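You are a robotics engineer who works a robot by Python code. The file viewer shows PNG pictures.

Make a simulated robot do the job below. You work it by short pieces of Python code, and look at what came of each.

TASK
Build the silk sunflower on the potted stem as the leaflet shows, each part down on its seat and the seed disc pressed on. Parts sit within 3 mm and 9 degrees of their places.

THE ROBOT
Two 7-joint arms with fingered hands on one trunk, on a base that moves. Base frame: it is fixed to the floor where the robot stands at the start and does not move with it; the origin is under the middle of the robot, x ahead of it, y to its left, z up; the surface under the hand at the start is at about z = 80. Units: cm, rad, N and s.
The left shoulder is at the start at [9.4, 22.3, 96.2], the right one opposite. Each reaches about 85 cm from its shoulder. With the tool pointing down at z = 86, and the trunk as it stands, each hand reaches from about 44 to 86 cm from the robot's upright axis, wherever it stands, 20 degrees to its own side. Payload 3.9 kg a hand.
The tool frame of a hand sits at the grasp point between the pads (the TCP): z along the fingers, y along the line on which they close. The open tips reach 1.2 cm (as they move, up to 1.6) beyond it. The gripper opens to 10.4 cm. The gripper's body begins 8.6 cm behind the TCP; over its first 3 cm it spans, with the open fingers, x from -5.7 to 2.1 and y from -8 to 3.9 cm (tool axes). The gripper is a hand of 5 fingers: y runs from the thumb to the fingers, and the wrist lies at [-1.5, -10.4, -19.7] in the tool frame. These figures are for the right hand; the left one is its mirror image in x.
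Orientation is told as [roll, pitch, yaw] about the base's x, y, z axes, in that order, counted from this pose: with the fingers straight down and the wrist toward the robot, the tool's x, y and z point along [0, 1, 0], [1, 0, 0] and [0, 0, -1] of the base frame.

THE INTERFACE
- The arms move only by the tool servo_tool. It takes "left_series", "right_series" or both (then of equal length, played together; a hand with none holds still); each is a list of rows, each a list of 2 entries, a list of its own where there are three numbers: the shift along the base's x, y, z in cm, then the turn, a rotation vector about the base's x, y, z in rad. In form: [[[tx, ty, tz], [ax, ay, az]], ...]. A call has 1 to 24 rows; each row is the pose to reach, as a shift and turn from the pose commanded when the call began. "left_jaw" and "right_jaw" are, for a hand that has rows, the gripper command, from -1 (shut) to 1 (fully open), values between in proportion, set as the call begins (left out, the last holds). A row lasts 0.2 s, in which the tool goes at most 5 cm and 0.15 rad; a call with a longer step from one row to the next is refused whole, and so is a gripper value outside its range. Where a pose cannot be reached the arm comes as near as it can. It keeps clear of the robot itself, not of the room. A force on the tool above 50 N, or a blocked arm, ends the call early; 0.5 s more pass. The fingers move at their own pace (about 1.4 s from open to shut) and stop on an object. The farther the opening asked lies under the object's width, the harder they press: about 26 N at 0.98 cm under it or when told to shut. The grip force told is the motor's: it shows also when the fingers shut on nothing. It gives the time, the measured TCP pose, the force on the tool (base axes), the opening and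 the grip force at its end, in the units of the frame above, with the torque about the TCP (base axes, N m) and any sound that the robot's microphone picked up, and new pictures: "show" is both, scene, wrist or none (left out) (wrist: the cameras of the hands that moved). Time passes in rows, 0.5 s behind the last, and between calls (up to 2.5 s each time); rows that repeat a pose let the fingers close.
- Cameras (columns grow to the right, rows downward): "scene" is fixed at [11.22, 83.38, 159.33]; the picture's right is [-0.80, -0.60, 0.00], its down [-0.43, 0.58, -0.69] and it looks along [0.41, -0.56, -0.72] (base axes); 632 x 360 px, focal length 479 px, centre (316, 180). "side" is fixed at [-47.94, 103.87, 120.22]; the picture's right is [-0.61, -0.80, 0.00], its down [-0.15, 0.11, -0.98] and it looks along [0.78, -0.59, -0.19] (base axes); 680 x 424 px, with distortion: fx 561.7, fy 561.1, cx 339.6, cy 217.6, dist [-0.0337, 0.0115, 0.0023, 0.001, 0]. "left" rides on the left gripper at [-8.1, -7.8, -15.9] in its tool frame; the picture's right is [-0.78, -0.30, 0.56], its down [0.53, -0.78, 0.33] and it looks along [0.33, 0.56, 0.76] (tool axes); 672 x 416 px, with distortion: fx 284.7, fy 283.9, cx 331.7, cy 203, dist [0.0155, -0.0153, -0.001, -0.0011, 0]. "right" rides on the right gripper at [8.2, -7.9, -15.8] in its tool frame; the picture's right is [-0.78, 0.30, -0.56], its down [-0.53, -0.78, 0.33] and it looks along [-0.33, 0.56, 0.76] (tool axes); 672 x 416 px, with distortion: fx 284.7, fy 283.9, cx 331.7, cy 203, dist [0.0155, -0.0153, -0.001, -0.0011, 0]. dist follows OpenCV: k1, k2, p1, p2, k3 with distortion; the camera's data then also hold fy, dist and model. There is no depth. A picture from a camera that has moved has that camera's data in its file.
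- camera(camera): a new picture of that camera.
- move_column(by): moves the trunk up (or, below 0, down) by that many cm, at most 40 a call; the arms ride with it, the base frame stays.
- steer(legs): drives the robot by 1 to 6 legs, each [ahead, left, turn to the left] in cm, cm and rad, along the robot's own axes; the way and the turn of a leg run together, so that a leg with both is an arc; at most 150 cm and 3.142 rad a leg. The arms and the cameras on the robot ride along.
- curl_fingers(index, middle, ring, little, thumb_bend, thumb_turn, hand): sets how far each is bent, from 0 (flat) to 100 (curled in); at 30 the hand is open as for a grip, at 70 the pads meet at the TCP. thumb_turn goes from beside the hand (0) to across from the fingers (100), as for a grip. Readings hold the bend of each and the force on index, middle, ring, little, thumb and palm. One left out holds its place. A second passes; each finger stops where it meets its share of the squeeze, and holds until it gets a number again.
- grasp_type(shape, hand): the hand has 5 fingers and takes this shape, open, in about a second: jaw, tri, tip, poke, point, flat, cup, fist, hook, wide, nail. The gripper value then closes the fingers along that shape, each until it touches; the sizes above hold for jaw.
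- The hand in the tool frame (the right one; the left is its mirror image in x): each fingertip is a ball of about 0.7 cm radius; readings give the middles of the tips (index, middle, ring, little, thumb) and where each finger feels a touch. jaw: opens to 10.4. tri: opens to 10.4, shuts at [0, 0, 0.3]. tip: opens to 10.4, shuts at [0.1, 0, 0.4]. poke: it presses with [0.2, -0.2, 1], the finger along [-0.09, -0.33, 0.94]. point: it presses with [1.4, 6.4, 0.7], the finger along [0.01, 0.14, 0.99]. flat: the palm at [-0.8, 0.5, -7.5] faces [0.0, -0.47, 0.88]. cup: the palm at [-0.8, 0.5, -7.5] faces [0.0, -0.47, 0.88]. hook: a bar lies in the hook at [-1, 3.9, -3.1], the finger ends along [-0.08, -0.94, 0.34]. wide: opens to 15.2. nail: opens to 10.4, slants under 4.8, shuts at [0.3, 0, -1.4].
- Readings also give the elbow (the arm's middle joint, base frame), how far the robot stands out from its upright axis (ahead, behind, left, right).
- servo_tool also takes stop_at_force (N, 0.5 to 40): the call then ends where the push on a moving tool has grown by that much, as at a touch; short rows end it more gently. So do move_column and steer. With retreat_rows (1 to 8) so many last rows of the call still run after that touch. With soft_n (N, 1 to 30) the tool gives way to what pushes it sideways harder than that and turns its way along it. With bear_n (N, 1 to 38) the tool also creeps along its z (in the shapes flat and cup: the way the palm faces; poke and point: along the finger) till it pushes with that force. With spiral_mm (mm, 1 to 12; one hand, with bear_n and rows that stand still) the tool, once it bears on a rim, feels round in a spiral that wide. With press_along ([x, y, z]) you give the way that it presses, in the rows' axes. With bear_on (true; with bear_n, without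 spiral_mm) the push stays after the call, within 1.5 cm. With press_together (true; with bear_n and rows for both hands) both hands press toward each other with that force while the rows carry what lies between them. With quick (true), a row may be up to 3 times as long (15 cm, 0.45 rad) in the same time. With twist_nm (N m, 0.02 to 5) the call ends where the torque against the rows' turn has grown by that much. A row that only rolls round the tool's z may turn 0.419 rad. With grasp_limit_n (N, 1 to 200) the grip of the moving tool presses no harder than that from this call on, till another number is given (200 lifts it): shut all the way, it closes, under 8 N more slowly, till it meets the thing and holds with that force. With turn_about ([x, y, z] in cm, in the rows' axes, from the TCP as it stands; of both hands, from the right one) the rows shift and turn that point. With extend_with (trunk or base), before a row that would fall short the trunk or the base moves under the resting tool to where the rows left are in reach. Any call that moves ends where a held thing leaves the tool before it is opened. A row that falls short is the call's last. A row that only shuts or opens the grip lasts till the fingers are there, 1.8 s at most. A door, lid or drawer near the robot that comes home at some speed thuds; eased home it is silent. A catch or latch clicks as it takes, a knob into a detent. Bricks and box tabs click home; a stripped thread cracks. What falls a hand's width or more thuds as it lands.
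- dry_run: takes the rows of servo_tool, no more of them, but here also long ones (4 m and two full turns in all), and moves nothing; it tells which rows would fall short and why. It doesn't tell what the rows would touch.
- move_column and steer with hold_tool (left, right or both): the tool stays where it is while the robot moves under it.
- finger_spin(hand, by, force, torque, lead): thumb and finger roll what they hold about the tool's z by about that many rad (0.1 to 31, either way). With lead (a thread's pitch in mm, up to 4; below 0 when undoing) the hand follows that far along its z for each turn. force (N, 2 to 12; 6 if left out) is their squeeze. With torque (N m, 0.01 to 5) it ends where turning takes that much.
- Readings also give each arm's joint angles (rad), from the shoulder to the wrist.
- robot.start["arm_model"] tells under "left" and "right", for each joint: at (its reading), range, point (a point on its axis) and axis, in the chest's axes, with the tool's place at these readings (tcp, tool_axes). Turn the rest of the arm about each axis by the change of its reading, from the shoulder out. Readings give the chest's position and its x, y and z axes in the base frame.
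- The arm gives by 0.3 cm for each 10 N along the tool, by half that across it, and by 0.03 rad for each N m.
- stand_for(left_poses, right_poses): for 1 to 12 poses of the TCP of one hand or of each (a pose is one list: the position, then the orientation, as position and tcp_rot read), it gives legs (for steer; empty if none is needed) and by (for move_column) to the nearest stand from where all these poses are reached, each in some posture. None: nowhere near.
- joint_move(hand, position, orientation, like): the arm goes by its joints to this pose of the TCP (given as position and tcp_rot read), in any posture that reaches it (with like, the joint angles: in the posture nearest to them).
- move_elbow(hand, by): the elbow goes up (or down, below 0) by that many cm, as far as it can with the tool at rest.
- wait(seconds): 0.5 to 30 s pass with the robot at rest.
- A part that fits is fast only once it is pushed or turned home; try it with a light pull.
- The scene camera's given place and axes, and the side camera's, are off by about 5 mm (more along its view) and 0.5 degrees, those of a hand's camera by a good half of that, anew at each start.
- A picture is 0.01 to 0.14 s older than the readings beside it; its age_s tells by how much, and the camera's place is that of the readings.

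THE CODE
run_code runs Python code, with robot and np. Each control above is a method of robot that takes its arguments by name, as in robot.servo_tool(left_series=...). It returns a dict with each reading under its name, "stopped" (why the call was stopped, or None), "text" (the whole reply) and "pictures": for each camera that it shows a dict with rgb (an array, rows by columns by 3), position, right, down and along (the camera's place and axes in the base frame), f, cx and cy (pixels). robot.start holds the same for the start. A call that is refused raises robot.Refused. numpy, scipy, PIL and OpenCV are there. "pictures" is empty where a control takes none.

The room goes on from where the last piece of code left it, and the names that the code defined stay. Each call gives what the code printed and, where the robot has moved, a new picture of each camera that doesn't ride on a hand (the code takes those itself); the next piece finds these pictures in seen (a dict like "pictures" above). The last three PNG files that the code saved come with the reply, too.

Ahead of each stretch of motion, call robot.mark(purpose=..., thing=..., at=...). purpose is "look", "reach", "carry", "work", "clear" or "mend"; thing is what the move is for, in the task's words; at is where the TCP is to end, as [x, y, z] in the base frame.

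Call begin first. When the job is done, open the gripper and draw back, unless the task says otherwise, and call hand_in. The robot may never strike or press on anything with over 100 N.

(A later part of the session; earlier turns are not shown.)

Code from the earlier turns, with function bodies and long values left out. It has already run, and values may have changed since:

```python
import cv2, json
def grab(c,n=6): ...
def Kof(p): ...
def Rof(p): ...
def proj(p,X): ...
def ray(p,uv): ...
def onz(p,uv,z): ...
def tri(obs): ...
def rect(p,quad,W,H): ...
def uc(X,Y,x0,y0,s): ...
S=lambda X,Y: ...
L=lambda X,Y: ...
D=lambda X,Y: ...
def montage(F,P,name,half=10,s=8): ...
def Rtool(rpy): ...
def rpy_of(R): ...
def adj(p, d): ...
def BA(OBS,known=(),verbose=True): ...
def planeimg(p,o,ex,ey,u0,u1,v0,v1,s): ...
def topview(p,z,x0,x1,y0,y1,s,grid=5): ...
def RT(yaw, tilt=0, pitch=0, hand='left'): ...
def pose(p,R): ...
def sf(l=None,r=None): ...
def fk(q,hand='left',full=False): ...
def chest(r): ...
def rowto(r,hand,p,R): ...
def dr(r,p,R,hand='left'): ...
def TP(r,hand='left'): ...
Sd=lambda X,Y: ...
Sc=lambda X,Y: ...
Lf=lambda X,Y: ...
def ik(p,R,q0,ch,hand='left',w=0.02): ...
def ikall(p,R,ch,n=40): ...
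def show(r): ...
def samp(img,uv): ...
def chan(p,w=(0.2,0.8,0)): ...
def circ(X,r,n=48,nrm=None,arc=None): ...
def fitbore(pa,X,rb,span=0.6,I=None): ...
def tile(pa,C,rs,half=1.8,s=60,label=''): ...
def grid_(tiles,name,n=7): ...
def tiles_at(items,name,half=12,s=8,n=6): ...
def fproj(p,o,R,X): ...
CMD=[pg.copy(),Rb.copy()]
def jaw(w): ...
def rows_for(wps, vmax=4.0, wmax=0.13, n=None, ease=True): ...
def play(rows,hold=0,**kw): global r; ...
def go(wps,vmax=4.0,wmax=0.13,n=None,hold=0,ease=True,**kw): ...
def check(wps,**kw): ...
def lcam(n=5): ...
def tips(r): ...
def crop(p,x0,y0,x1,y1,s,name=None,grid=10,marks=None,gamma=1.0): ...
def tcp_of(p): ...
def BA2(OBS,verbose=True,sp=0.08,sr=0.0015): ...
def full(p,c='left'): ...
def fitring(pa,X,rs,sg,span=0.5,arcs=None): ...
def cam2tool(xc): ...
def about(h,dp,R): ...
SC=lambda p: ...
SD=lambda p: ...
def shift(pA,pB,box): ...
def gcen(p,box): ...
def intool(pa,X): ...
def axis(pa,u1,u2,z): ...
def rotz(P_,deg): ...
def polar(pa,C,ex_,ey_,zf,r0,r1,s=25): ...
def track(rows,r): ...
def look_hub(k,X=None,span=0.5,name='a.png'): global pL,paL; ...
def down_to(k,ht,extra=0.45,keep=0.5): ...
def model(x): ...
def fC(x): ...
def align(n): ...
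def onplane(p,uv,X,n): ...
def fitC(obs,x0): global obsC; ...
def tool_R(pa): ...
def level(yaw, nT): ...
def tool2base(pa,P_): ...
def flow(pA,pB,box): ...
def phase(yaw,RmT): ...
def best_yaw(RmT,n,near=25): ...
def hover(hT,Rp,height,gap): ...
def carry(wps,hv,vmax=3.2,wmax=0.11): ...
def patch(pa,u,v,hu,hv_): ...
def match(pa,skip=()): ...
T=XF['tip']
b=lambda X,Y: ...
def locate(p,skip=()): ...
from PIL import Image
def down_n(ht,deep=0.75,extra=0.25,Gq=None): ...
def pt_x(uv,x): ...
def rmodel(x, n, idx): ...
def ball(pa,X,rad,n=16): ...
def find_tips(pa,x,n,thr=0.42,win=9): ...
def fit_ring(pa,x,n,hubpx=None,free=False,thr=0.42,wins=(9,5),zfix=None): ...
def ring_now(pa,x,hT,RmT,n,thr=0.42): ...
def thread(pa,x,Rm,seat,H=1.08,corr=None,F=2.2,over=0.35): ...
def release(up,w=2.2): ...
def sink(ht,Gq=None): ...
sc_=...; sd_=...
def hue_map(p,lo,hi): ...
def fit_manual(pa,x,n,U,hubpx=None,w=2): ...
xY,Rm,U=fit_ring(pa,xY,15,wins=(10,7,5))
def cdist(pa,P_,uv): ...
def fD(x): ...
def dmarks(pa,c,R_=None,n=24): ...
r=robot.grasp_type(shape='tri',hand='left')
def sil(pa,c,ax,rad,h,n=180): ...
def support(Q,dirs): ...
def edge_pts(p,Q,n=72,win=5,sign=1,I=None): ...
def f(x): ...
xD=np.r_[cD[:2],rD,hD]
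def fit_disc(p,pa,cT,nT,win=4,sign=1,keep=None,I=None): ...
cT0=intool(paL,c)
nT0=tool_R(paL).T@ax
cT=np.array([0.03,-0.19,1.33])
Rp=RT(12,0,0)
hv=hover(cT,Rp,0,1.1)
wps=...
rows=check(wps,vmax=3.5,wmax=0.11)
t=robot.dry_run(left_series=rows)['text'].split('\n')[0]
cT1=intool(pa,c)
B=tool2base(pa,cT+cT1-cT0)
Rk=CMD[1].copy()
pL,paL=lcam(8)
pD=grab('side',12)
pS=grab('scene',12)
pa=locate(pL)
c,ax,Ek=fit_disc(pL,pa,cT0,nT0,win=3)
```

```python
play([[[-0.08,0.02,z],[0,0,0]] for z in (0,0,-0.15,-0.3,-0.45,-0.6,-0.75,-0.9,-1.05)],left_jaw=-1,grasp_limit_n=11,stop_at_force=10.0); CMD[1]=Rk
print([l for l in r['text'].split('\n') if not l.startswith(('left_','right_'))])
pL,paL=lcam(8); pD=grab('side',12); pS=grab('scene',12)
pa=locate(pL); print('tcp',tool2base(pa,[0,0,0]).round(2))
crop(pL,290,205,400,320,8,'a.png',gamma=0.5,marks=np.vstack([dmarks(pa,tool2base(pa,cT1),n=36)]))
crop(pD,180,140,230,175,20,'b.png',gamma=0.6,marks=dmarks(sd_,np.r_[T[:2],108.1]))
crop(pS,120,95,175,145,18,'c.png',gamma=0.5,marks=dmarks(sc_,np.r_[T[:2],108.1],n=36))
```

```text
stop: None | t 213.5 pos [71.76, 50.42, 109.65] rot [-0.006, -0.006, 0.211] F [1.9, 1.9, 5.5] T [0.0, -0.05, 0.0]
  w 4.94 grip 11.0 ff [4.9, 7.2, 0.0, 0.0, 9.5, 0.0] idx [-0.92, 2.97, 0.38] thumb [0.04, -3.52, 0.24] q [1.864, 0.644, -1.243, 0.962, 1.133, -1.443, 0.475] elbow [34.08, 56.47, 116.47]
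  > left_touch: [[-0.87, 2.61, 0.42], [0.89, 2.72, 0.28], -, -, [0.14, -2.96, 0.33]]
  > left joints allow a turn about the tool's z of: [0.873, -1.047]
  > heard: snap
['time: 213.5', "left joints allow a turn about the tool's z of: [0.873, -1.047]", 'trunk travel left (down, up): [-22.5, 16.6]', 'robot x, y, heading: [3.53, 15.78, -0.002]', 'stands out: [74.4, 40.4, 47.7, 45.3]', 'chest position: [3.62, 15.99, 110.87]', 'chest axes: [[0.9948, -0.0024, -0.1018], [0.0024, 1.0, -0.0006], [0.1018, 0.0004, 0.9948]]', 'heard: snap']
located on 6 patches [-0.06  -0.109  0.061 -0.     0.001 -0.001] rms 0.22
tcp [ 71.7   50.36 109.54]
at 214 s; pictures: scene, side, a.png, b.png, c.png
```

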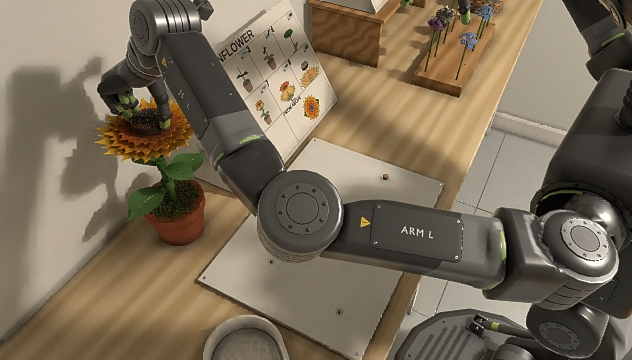

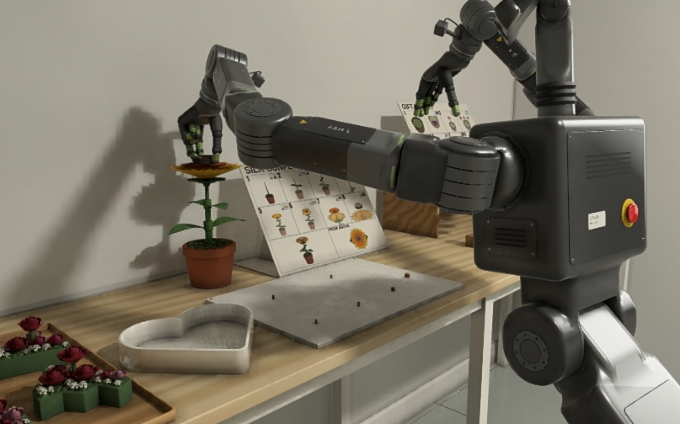

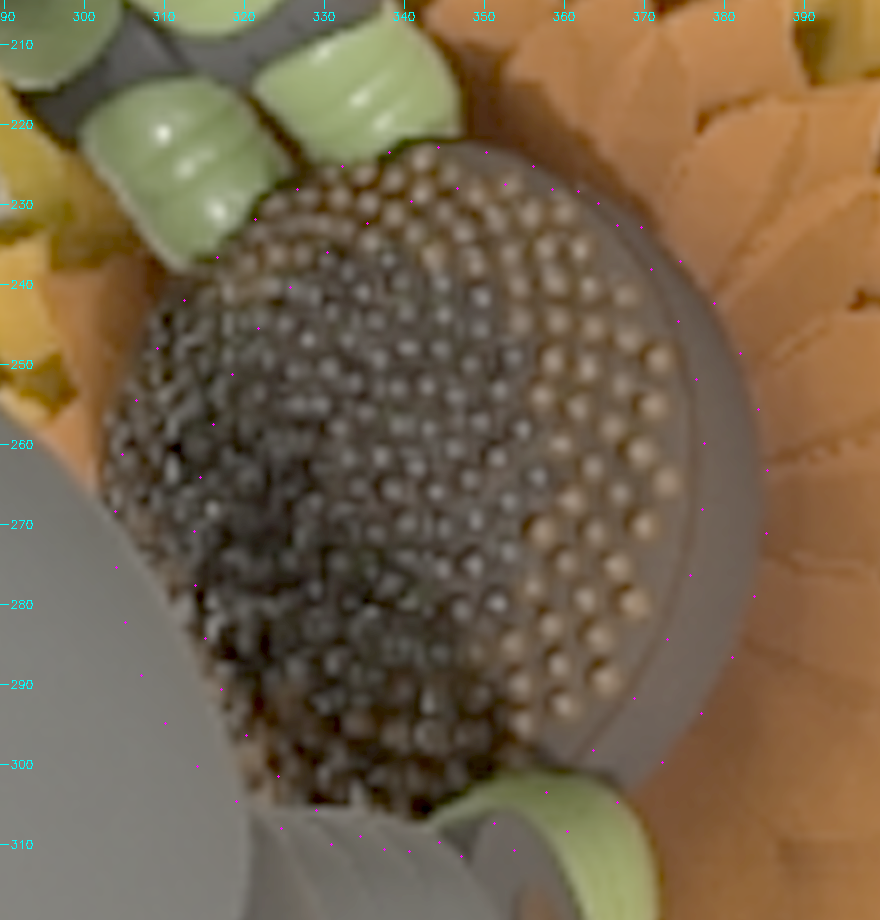

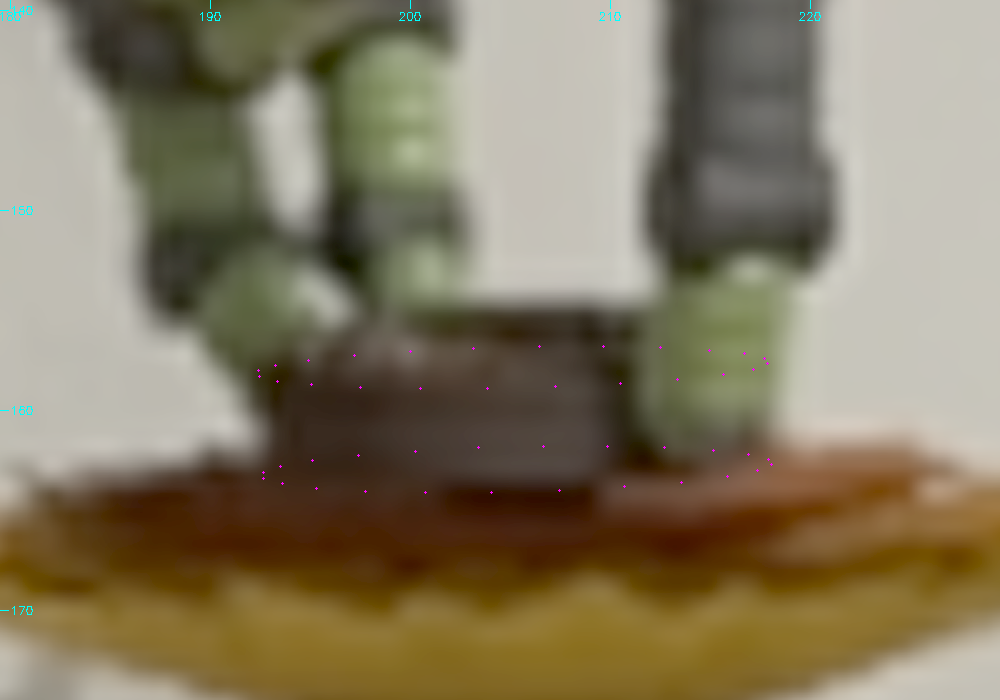

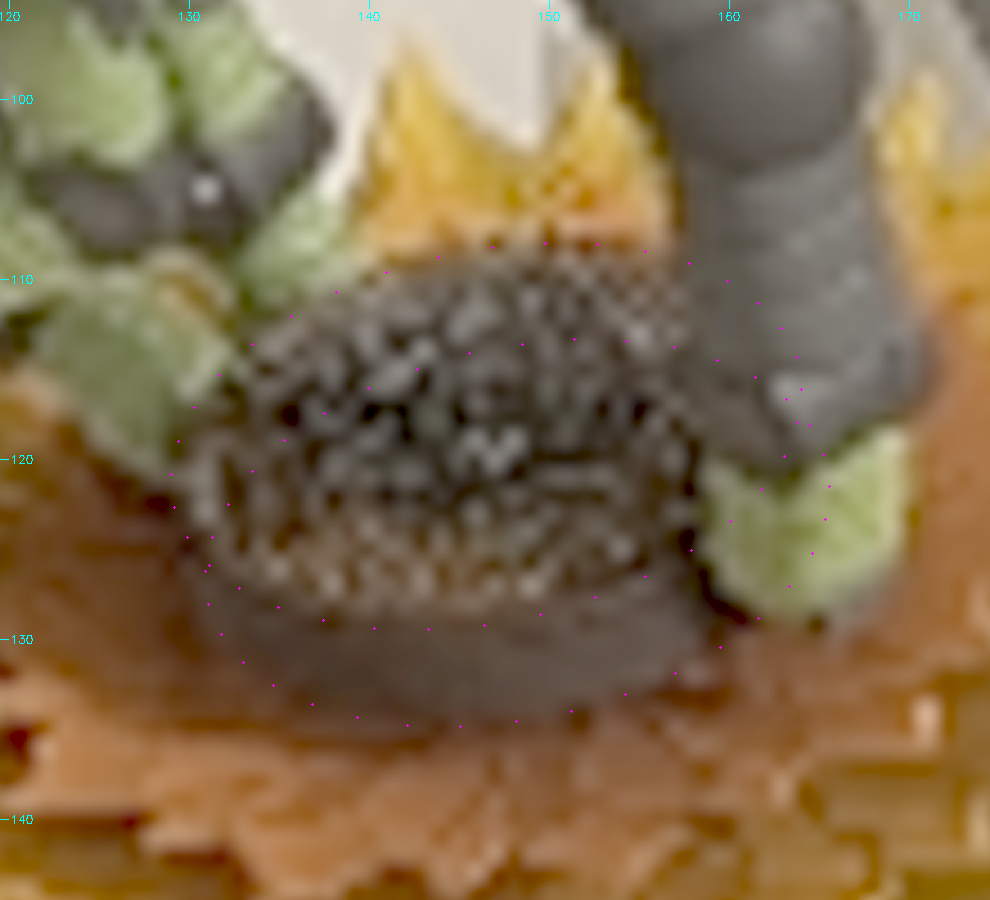

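```python
play([[[0,0,z],[0,0,0]] for z in (-0.1,-0.18)],hold=1); print([l for l in r['text'].split('\n') if 'heard' in l])
pD1=grab('side',12)
play([[[0.05,0.03,z],[0,0,0]] for z in (0.2,0.4,0.55,0.68)],hold=1); print([l for l in r['text'].split('\n') if 'heard' in l])
pD2=grab('side',12)
mk=dmarks(sd_,np.r_[T[:2],108.1])
crop(pD1,180,145,230,172,20,'a.png',gamma=0.6,marks=mk); crop(pD2,180,145,230,172,20,'b.png',gamma=0.6,marks=mk)
for p in (pD,pD1,pD2): print(p['f32'][151:168,203:209].mean((1,2)).round(0))
```

```text
stop: None | t 214.3 pos [71.65, 50.44, 109.53] rot [-0.007, -0.005, 0.21] F [0.8, 2.0, 8.2] T [0.03, 0.06, 0.01]
  w 4.94 grip 10.8 ff [4.4, 6.9, 0.1, 0.0, 10.8, 0.1] idx [-0.92, 2.97, 0.38] thumb [0.04, -3.52, 0.24] q [1.862, 0.641, -1.241, 0.955, 1.131, -1.438, 0.471] elbow [34.38, 56.18, 116.51]
  > left_touch: [[-0.83, 2.5, 0.35], [0.94, 2.57, 0.27], -, -, [0.05, -2.96, 0.26]]
  > left joints allow a turn about the tool's z of: [0.873, -1.047]
[]
stop: None | t 215.4 pos [71.76, 50.41, 109.53] rot [-0.005, 0.001, 0.208] F [0.0, -0.9, 2.1] T [0.01, -0.03, -0.05]
  w 4.95 grip 11.0 ff [4.5, 6.2, 0.0, 0.0, 11.2, 0.0] idx [-0.92, 2.97, 0.38] thumb [0.04, -3.52, 0.24] q [1.868, 0.635, -1.239, 0.942, 1.133, -1.445, 0.461] elbow [34.41, 56.28, 116.25]
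  > left_touch: [[-0.75, 2.46, 0.41], [0.85, 2.56, 0.38], -, -, [-0.08, -3.0, 0.34]]
  > left joints allow a turn about the tool's z of: [0.873, -1.047]
[]
[148. 150. 156. 136.  41.  15.  27.  29.  28.  25.  29.  29.  28.   8.   9.  15.  14.]
[150. 149. 154. 137.  45.  14.  25.  25.  27.  24.  28.  28.  28.   8.   9.  16.  14.]
[152. 152. 159. 131.  38.  18.  30.  26.  28.  25.  29.  29.  29.   7.   9.  16.  14.]
at 215 s; pictures: scene, side, a.png, b.png
```

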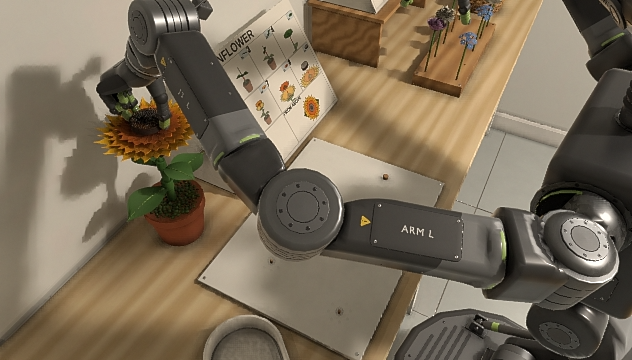

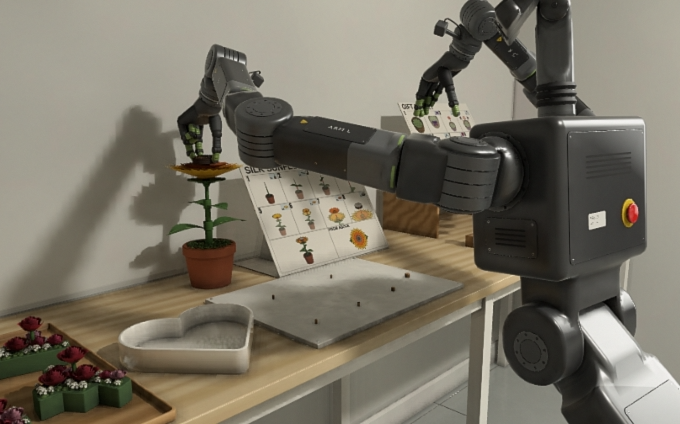

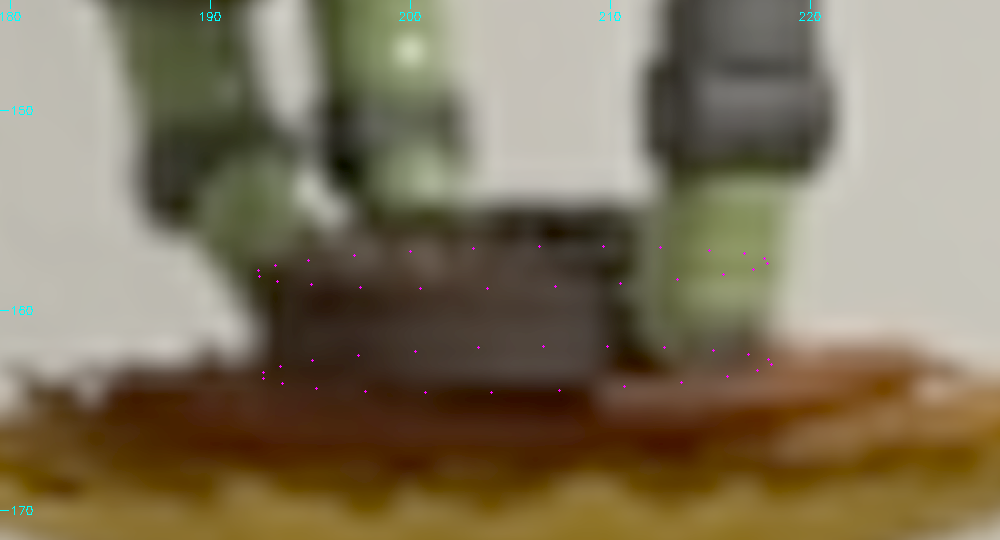

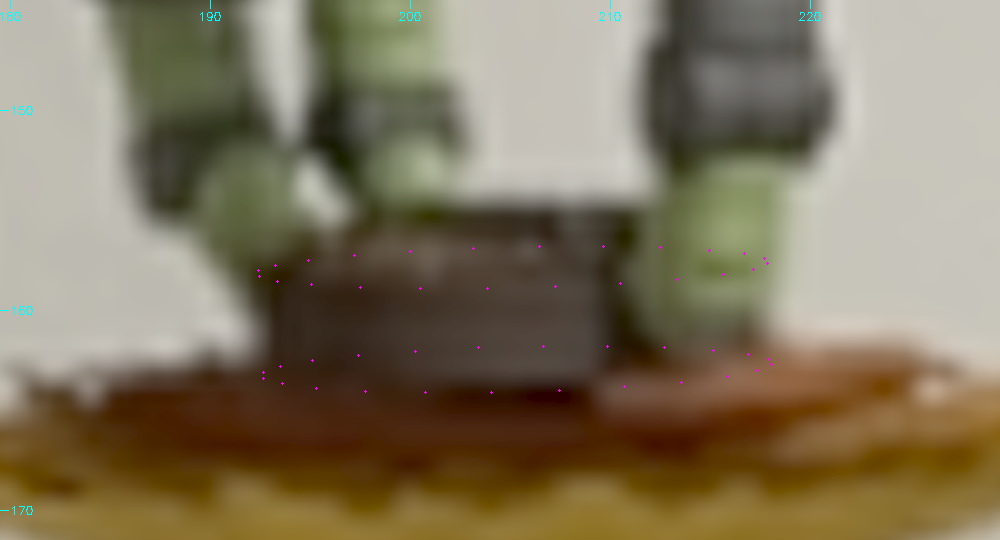

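```python
play([[[0,0,z],[0,0,0]] for z in (0.15,0.3,0.42)],hold=2,stop_at_force=5.5); CMD[1]=Rk; print([l for l in r['text'].split('\n') if 'heard' in l or 'mean' in l])
pD2=grab('side',12)
crop(pD2,180,145,230,172,20,'b.png',gamma=0.6,marks=mk)
for p in (pD1,pD2): print(p['f32'][151:168,203:209].mean((1,2)).round(0))
```

```text
stop: stopped in row 5 (left hand): the force on the tool changed by as much as was asked; the commanded pose now lies on the row's line, as far along as the tool got | t 217.1 pos [71.73, 50.58, 109.72] rot [-0.005, -0.001, 0.208] F [1.0, -1.2, -3.1] T [-0.04, -0.01, -0.04]
  w 4.9 grip 11.1 ff [5.0, 5.9, 0.0, 0.0, 9.8, 0.1] idx [-0.92, 2.97, 0.38] thumb [-0.1, -3.51, 0.3] q [1.868, 0.641, -1.237, 0.953, 1.131, -1.449, 0.466] elbow [34.27, 56.18, 116.51]
  > left_touch: [[-0.72, 2.63, 0.43], [0.8, 2.53, 0.44], -, -, [-0.01, -2.97, 0.31]]
  > left joints allow a turn about the tool's z of: [0.873, -1.047]
  > stopped in row 5 (left hand): the force on the tool changed by as much as was asked; the commanded pose now lies on the row's line, as far along as the tool got
['left_mean force: [0.65, -0.64, -4.98]', 'right_mean force: [-0.46, -0.16, -0.57]']
[150. 149. 154. 137.  45.  14.  25.  25.  27.  24.  28.  28.  28.   8.   9.  16.  14.]
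[154. 154. 162. 129.  35.  14.  30.  27.  27.  24.  28.  28.  28.   6.   9.  16.  14.]
at 217 s; pictures: scene, side, b.png
```

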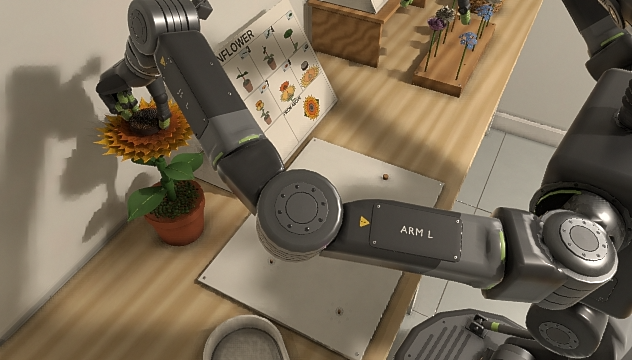

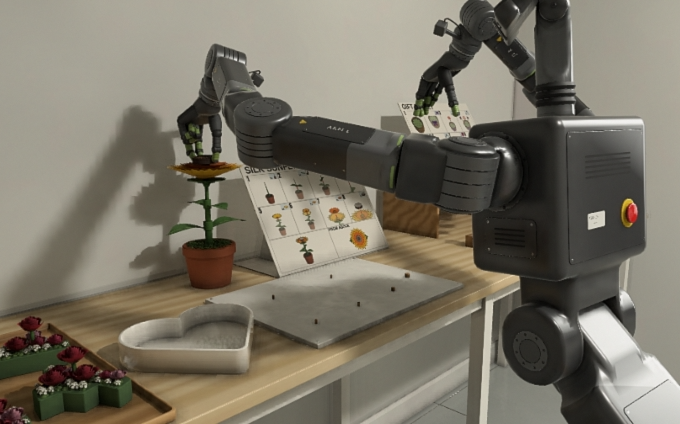

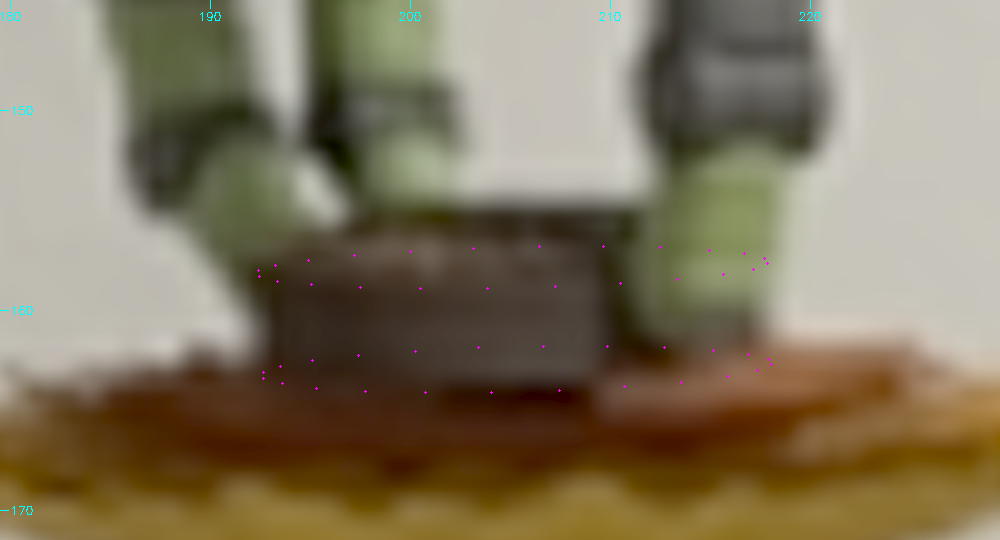

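```python
robot.mark(purpose='clear',thing='seed disc',at=[52,42,115])
play([[[0,0,-0.12],[0,0,0]]]*2,left_jaw=-1,grasp_limit_n=1.5)
rows=[[[0,0,z],[0,0,0]] for z in (0,0.1,0.3,0.8,1.7,3.0)]
rows+=[[[x,y,z],[0,0,0]] for x,y,z in ((-1.2,-0.5,4.4),(-3.8,-1.6,5.2),(-7.2,-3.0,5.5),(-10.8,-4.5,5.5),(-14.2,-6,5.5),(-17,-7.2,5.5),(-18.8,-8,5.5),(-19.6,-8.4,5.5))]
print(robot.dry_run(left_series=rows)['text'].split('\n')[0])
play(rows,left_jaw=1.0); print([l for l in r['text'].split('\n') if 'heard' in l])
pL,paL=lcam(8); pD=grab('side',12); pS=grab('scene',12)
Image.fromarray(pL['rgb']).resize((1344,832),Image.LANCZOS).save('a.png')
crop(pD,150,140,265,295,6,'b.png',gamma=0.7)
crop(pS,80,85,230,255,6,'c.png',gamma=0.7)
```

```text
stop: None | t 218.0 pos [71.73, 50.55, 109.72] rot [-0.005, -0.001, 0.208] F [1.5, 1.3, 0.9] T [-0.02, -0.03, 0.01]
  w 5.06 grip 2.3 ff [1.7, 2.6, 0.0, 0.1, 2.6, 0.0] idx [-0.84, 3.14, 0.38] thumb [0.06, -3.57, 0.27] q [1.868, 0.639, -1.237, 0.949, 1.131, -1.449, 0.464] elbow [34.27, 56.18, 116.51]
  > left_touch: [[-0.83, 2.62, 0.33], [0.87, 2.7, 0.44], -, -, [0.01, -2.99, 0.31]]
  > left joints allow a turn about the tool's z of: [0.873, -1.047]
every row is in reach
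stop: None | t 226.1 pos [52.04, 42.23, 115.16] rot [-0.005, -0.001, 0.21] F [-0.5, 0.2, -0.4] T [0.0, 0.01, 0.02]
  w 9.71 grip 0.1 ff [0.0, 0.0, 0.1, 0.1, 0.0, 0.0] idx [-0.83, 5.89, 0.26] thumb [0.05, -5.91, 0.16] q [1.92, 0.883, -1.065, 1.82, 1.29, -1.911, 0.998] elbow [28.55, 62.33, 116.83]
  > left joints allow a turn about the tool's z of: [2.269, -1.745]
[]
at 226 s; pictures: scene, side, a.png, b.png, c.png
```

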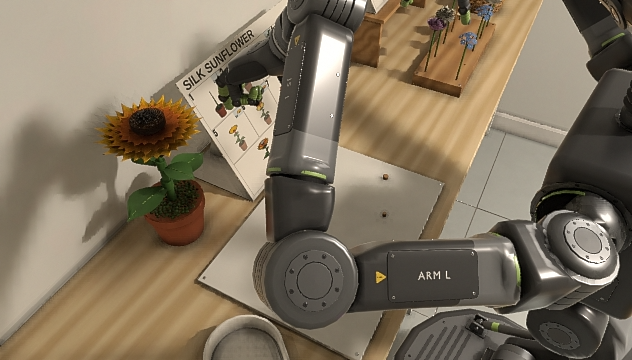

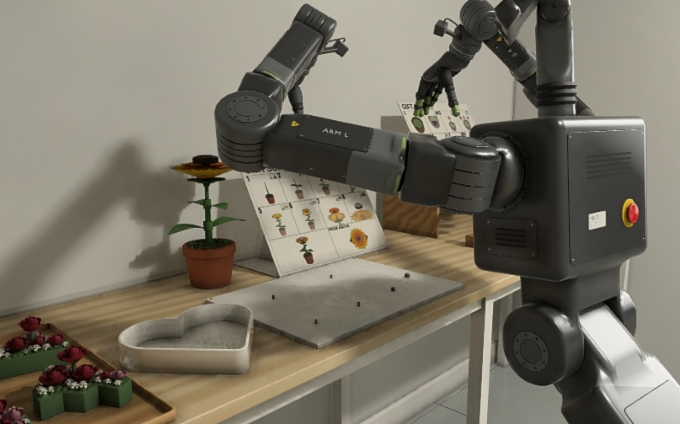

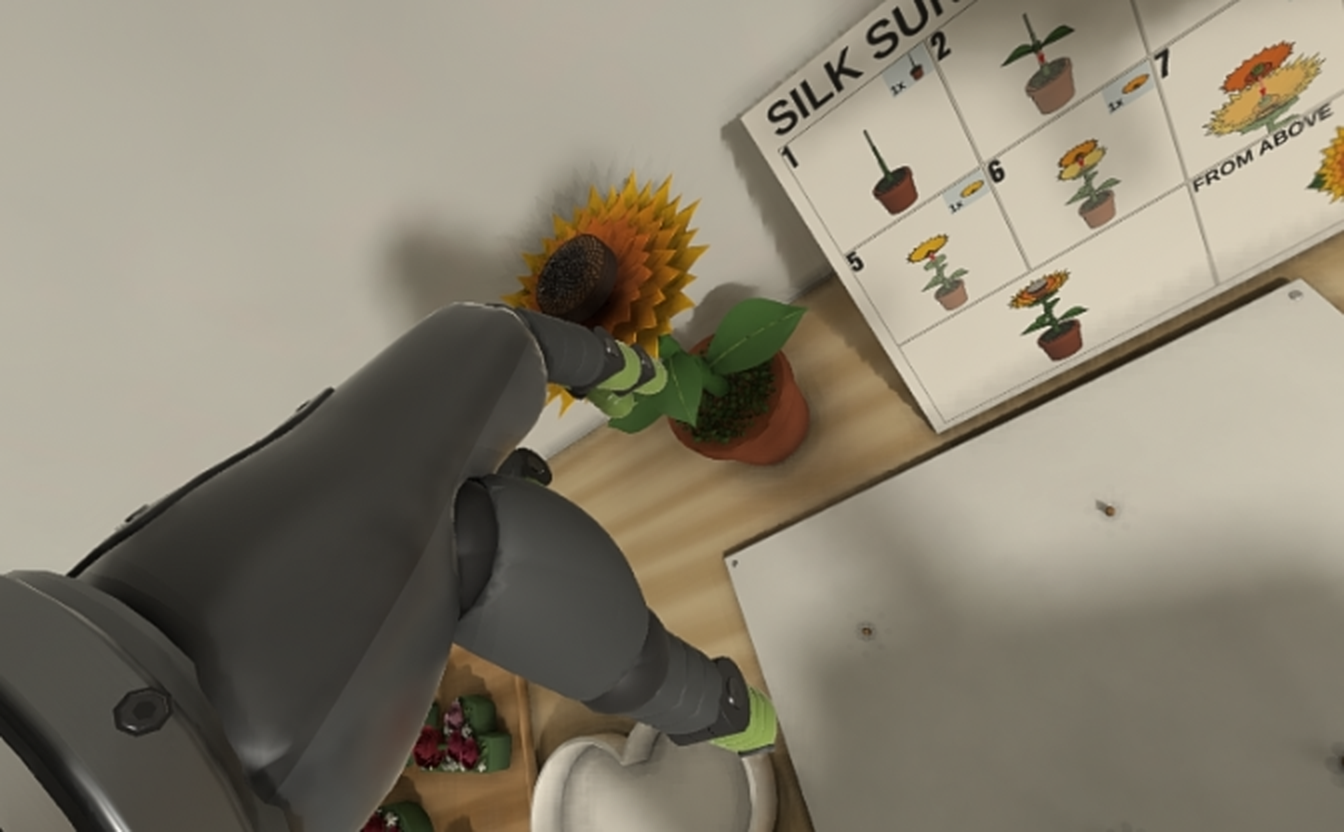

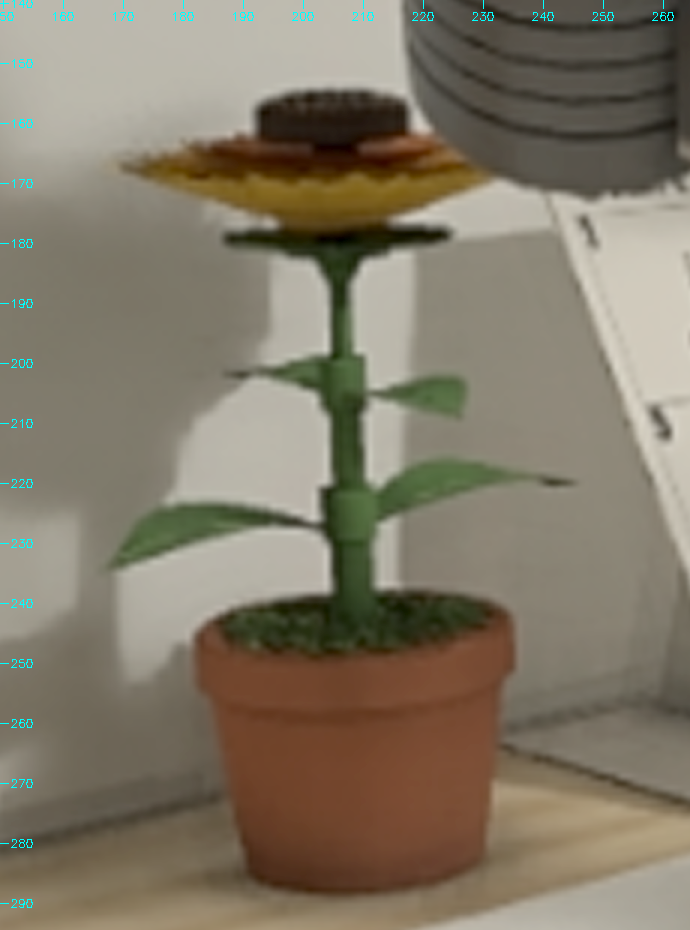

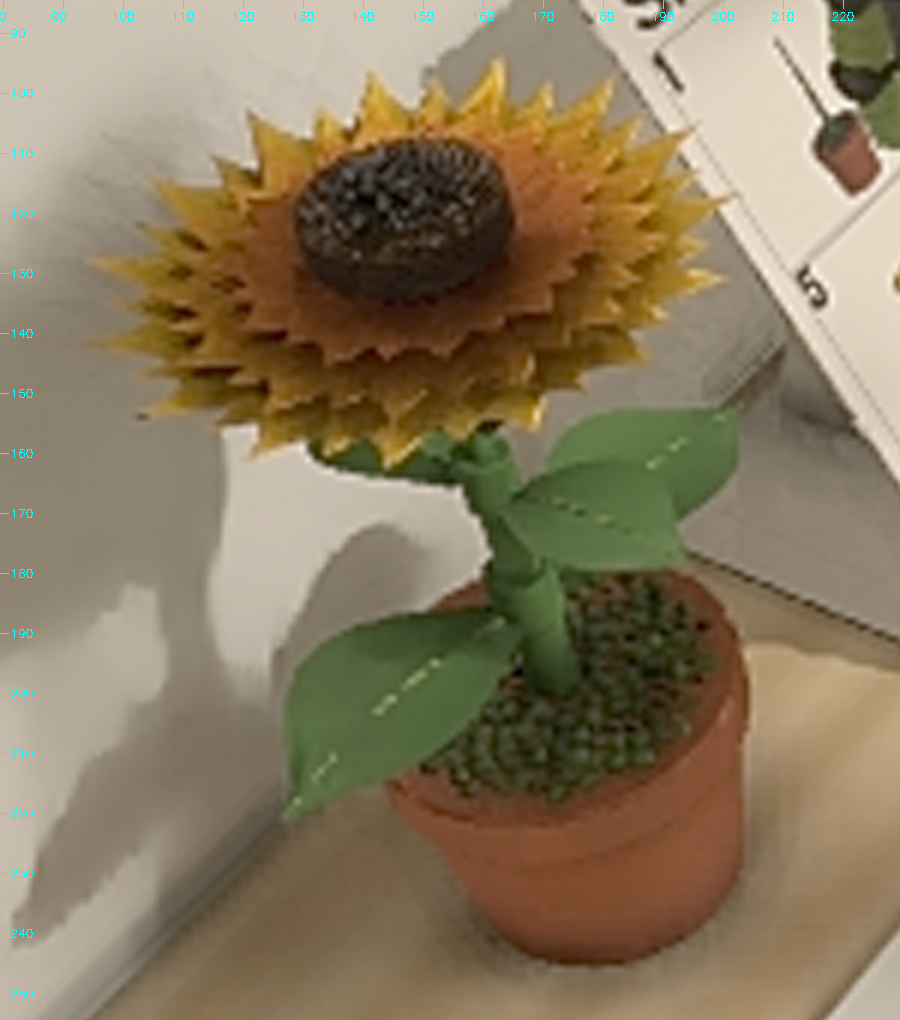

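```python
sd_=SD(pD); sc_=SC(pS)
def px(u,v,x0,y0,s): return np.array([u,v])/s+[x0,y0]-0.5
for nm,obs in dict(bigL=[(sd_,px(108,570,150,140,6)),(sc_,px(284,824,80,85,6))],bigR=[(sd_,px(576,483,150,140,6)),(sc_,px(736,405,80,85,6))],smallN=[(sd_,px(463,418,150,140,6)),(sc_,px(690,568,80,85,6))]).items():
    X,e=tri(obs); d=X-T; print(nm,X.round(1),'heading',round(np.degrees(np.arctan2(d[1],d[0]))%180,1),e)
s0=robot.start['pictures']
Image.fromarray(np.vstack([s0['side']['rgb'],pD['rgb']])).save('a.png')
Image.fromarray(np.vstack([s0['scene']['rgb'],pS['rgb']])).resize((948,1080),Image.LANCZOS).save('b.png')
def shift(a,b,box):
    x0,y0,x1,y1=box; g=lambda p:cv2.Laplacian(cv2.GaussianBlur(np.log(p['rgb'].astype(np.float32)[y0:y1,x0:x1]@np.float32([1,0,0])+5)-np.log(p['rgb'].astype(np.float32)[y0:y1,x0:x1,1]+5),(0,0),1.2),cv2.CV_32F)
    return np.round(cv2.phaseCorrelate(g(a),g(b))[0],2)
print('pot shift px',shift(s0['side'],pD,(175,236,243,295)),shift(s0['scene'],pS,(140,200,212,252)))
```

```text
bigL [70.4 60.8 93.1] heading 96.6 [array([-0.6,  0.1]), array([ 0.7, -0.3])]
bigR [72.8 40.2 93.5] heading 96.6 [array([-0.2,  0.1]), array([ 0.2, -0.1])]
smallN [64.2 49.3 98.4] heading 9.3 [array([-0.1,  0. ]), array([ 0.1, -0. ])]
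pot shift px [-0.36  0.04] [-0.02  0.13]
at 226 s; pictures: a.png, b.png
```

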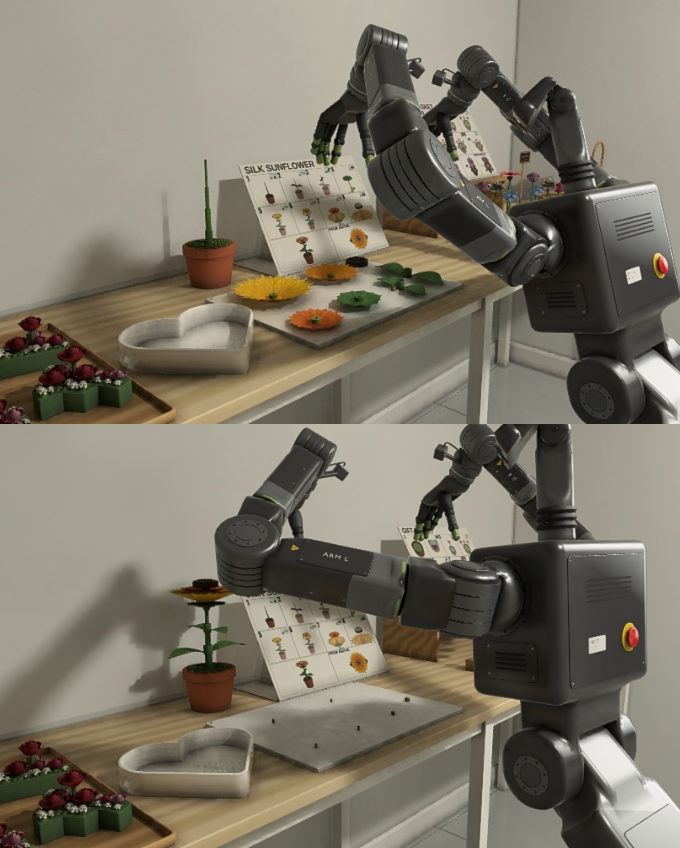

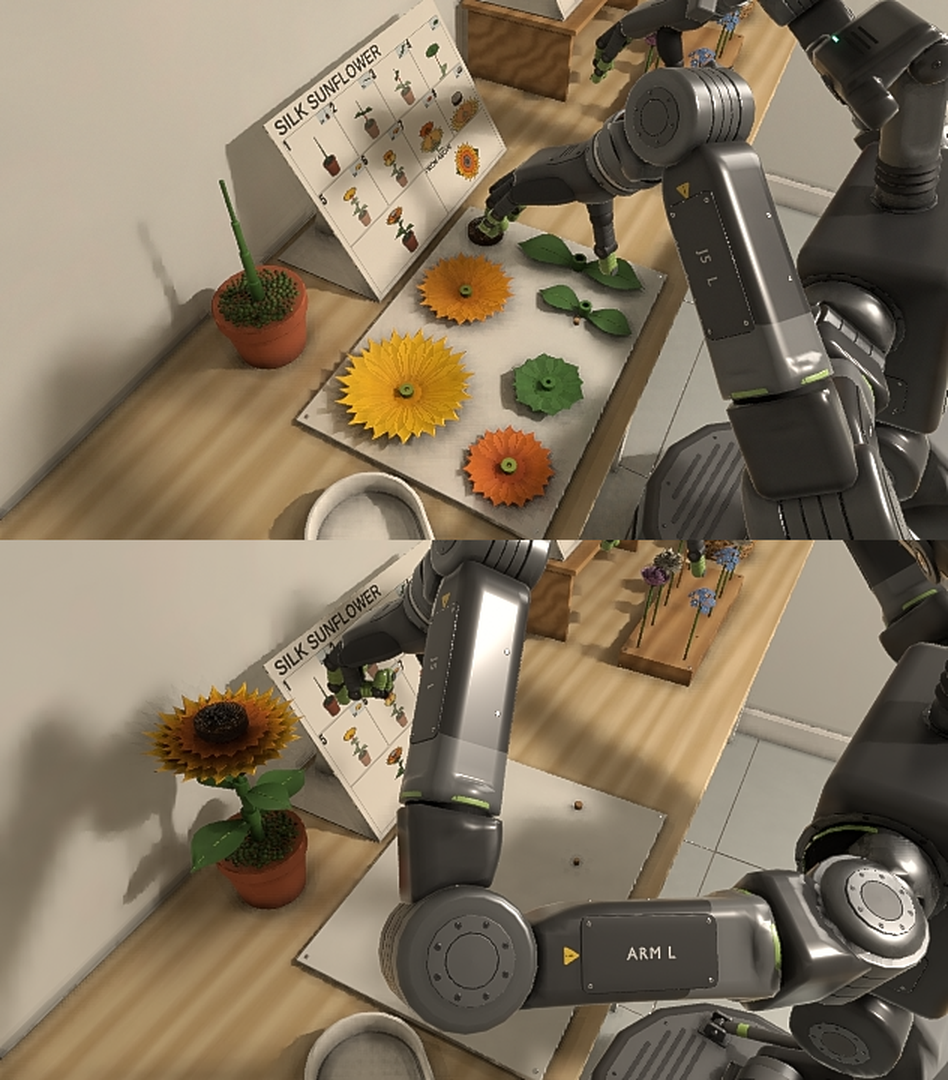

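Request:
hand_in()

```text
Handed in.
```

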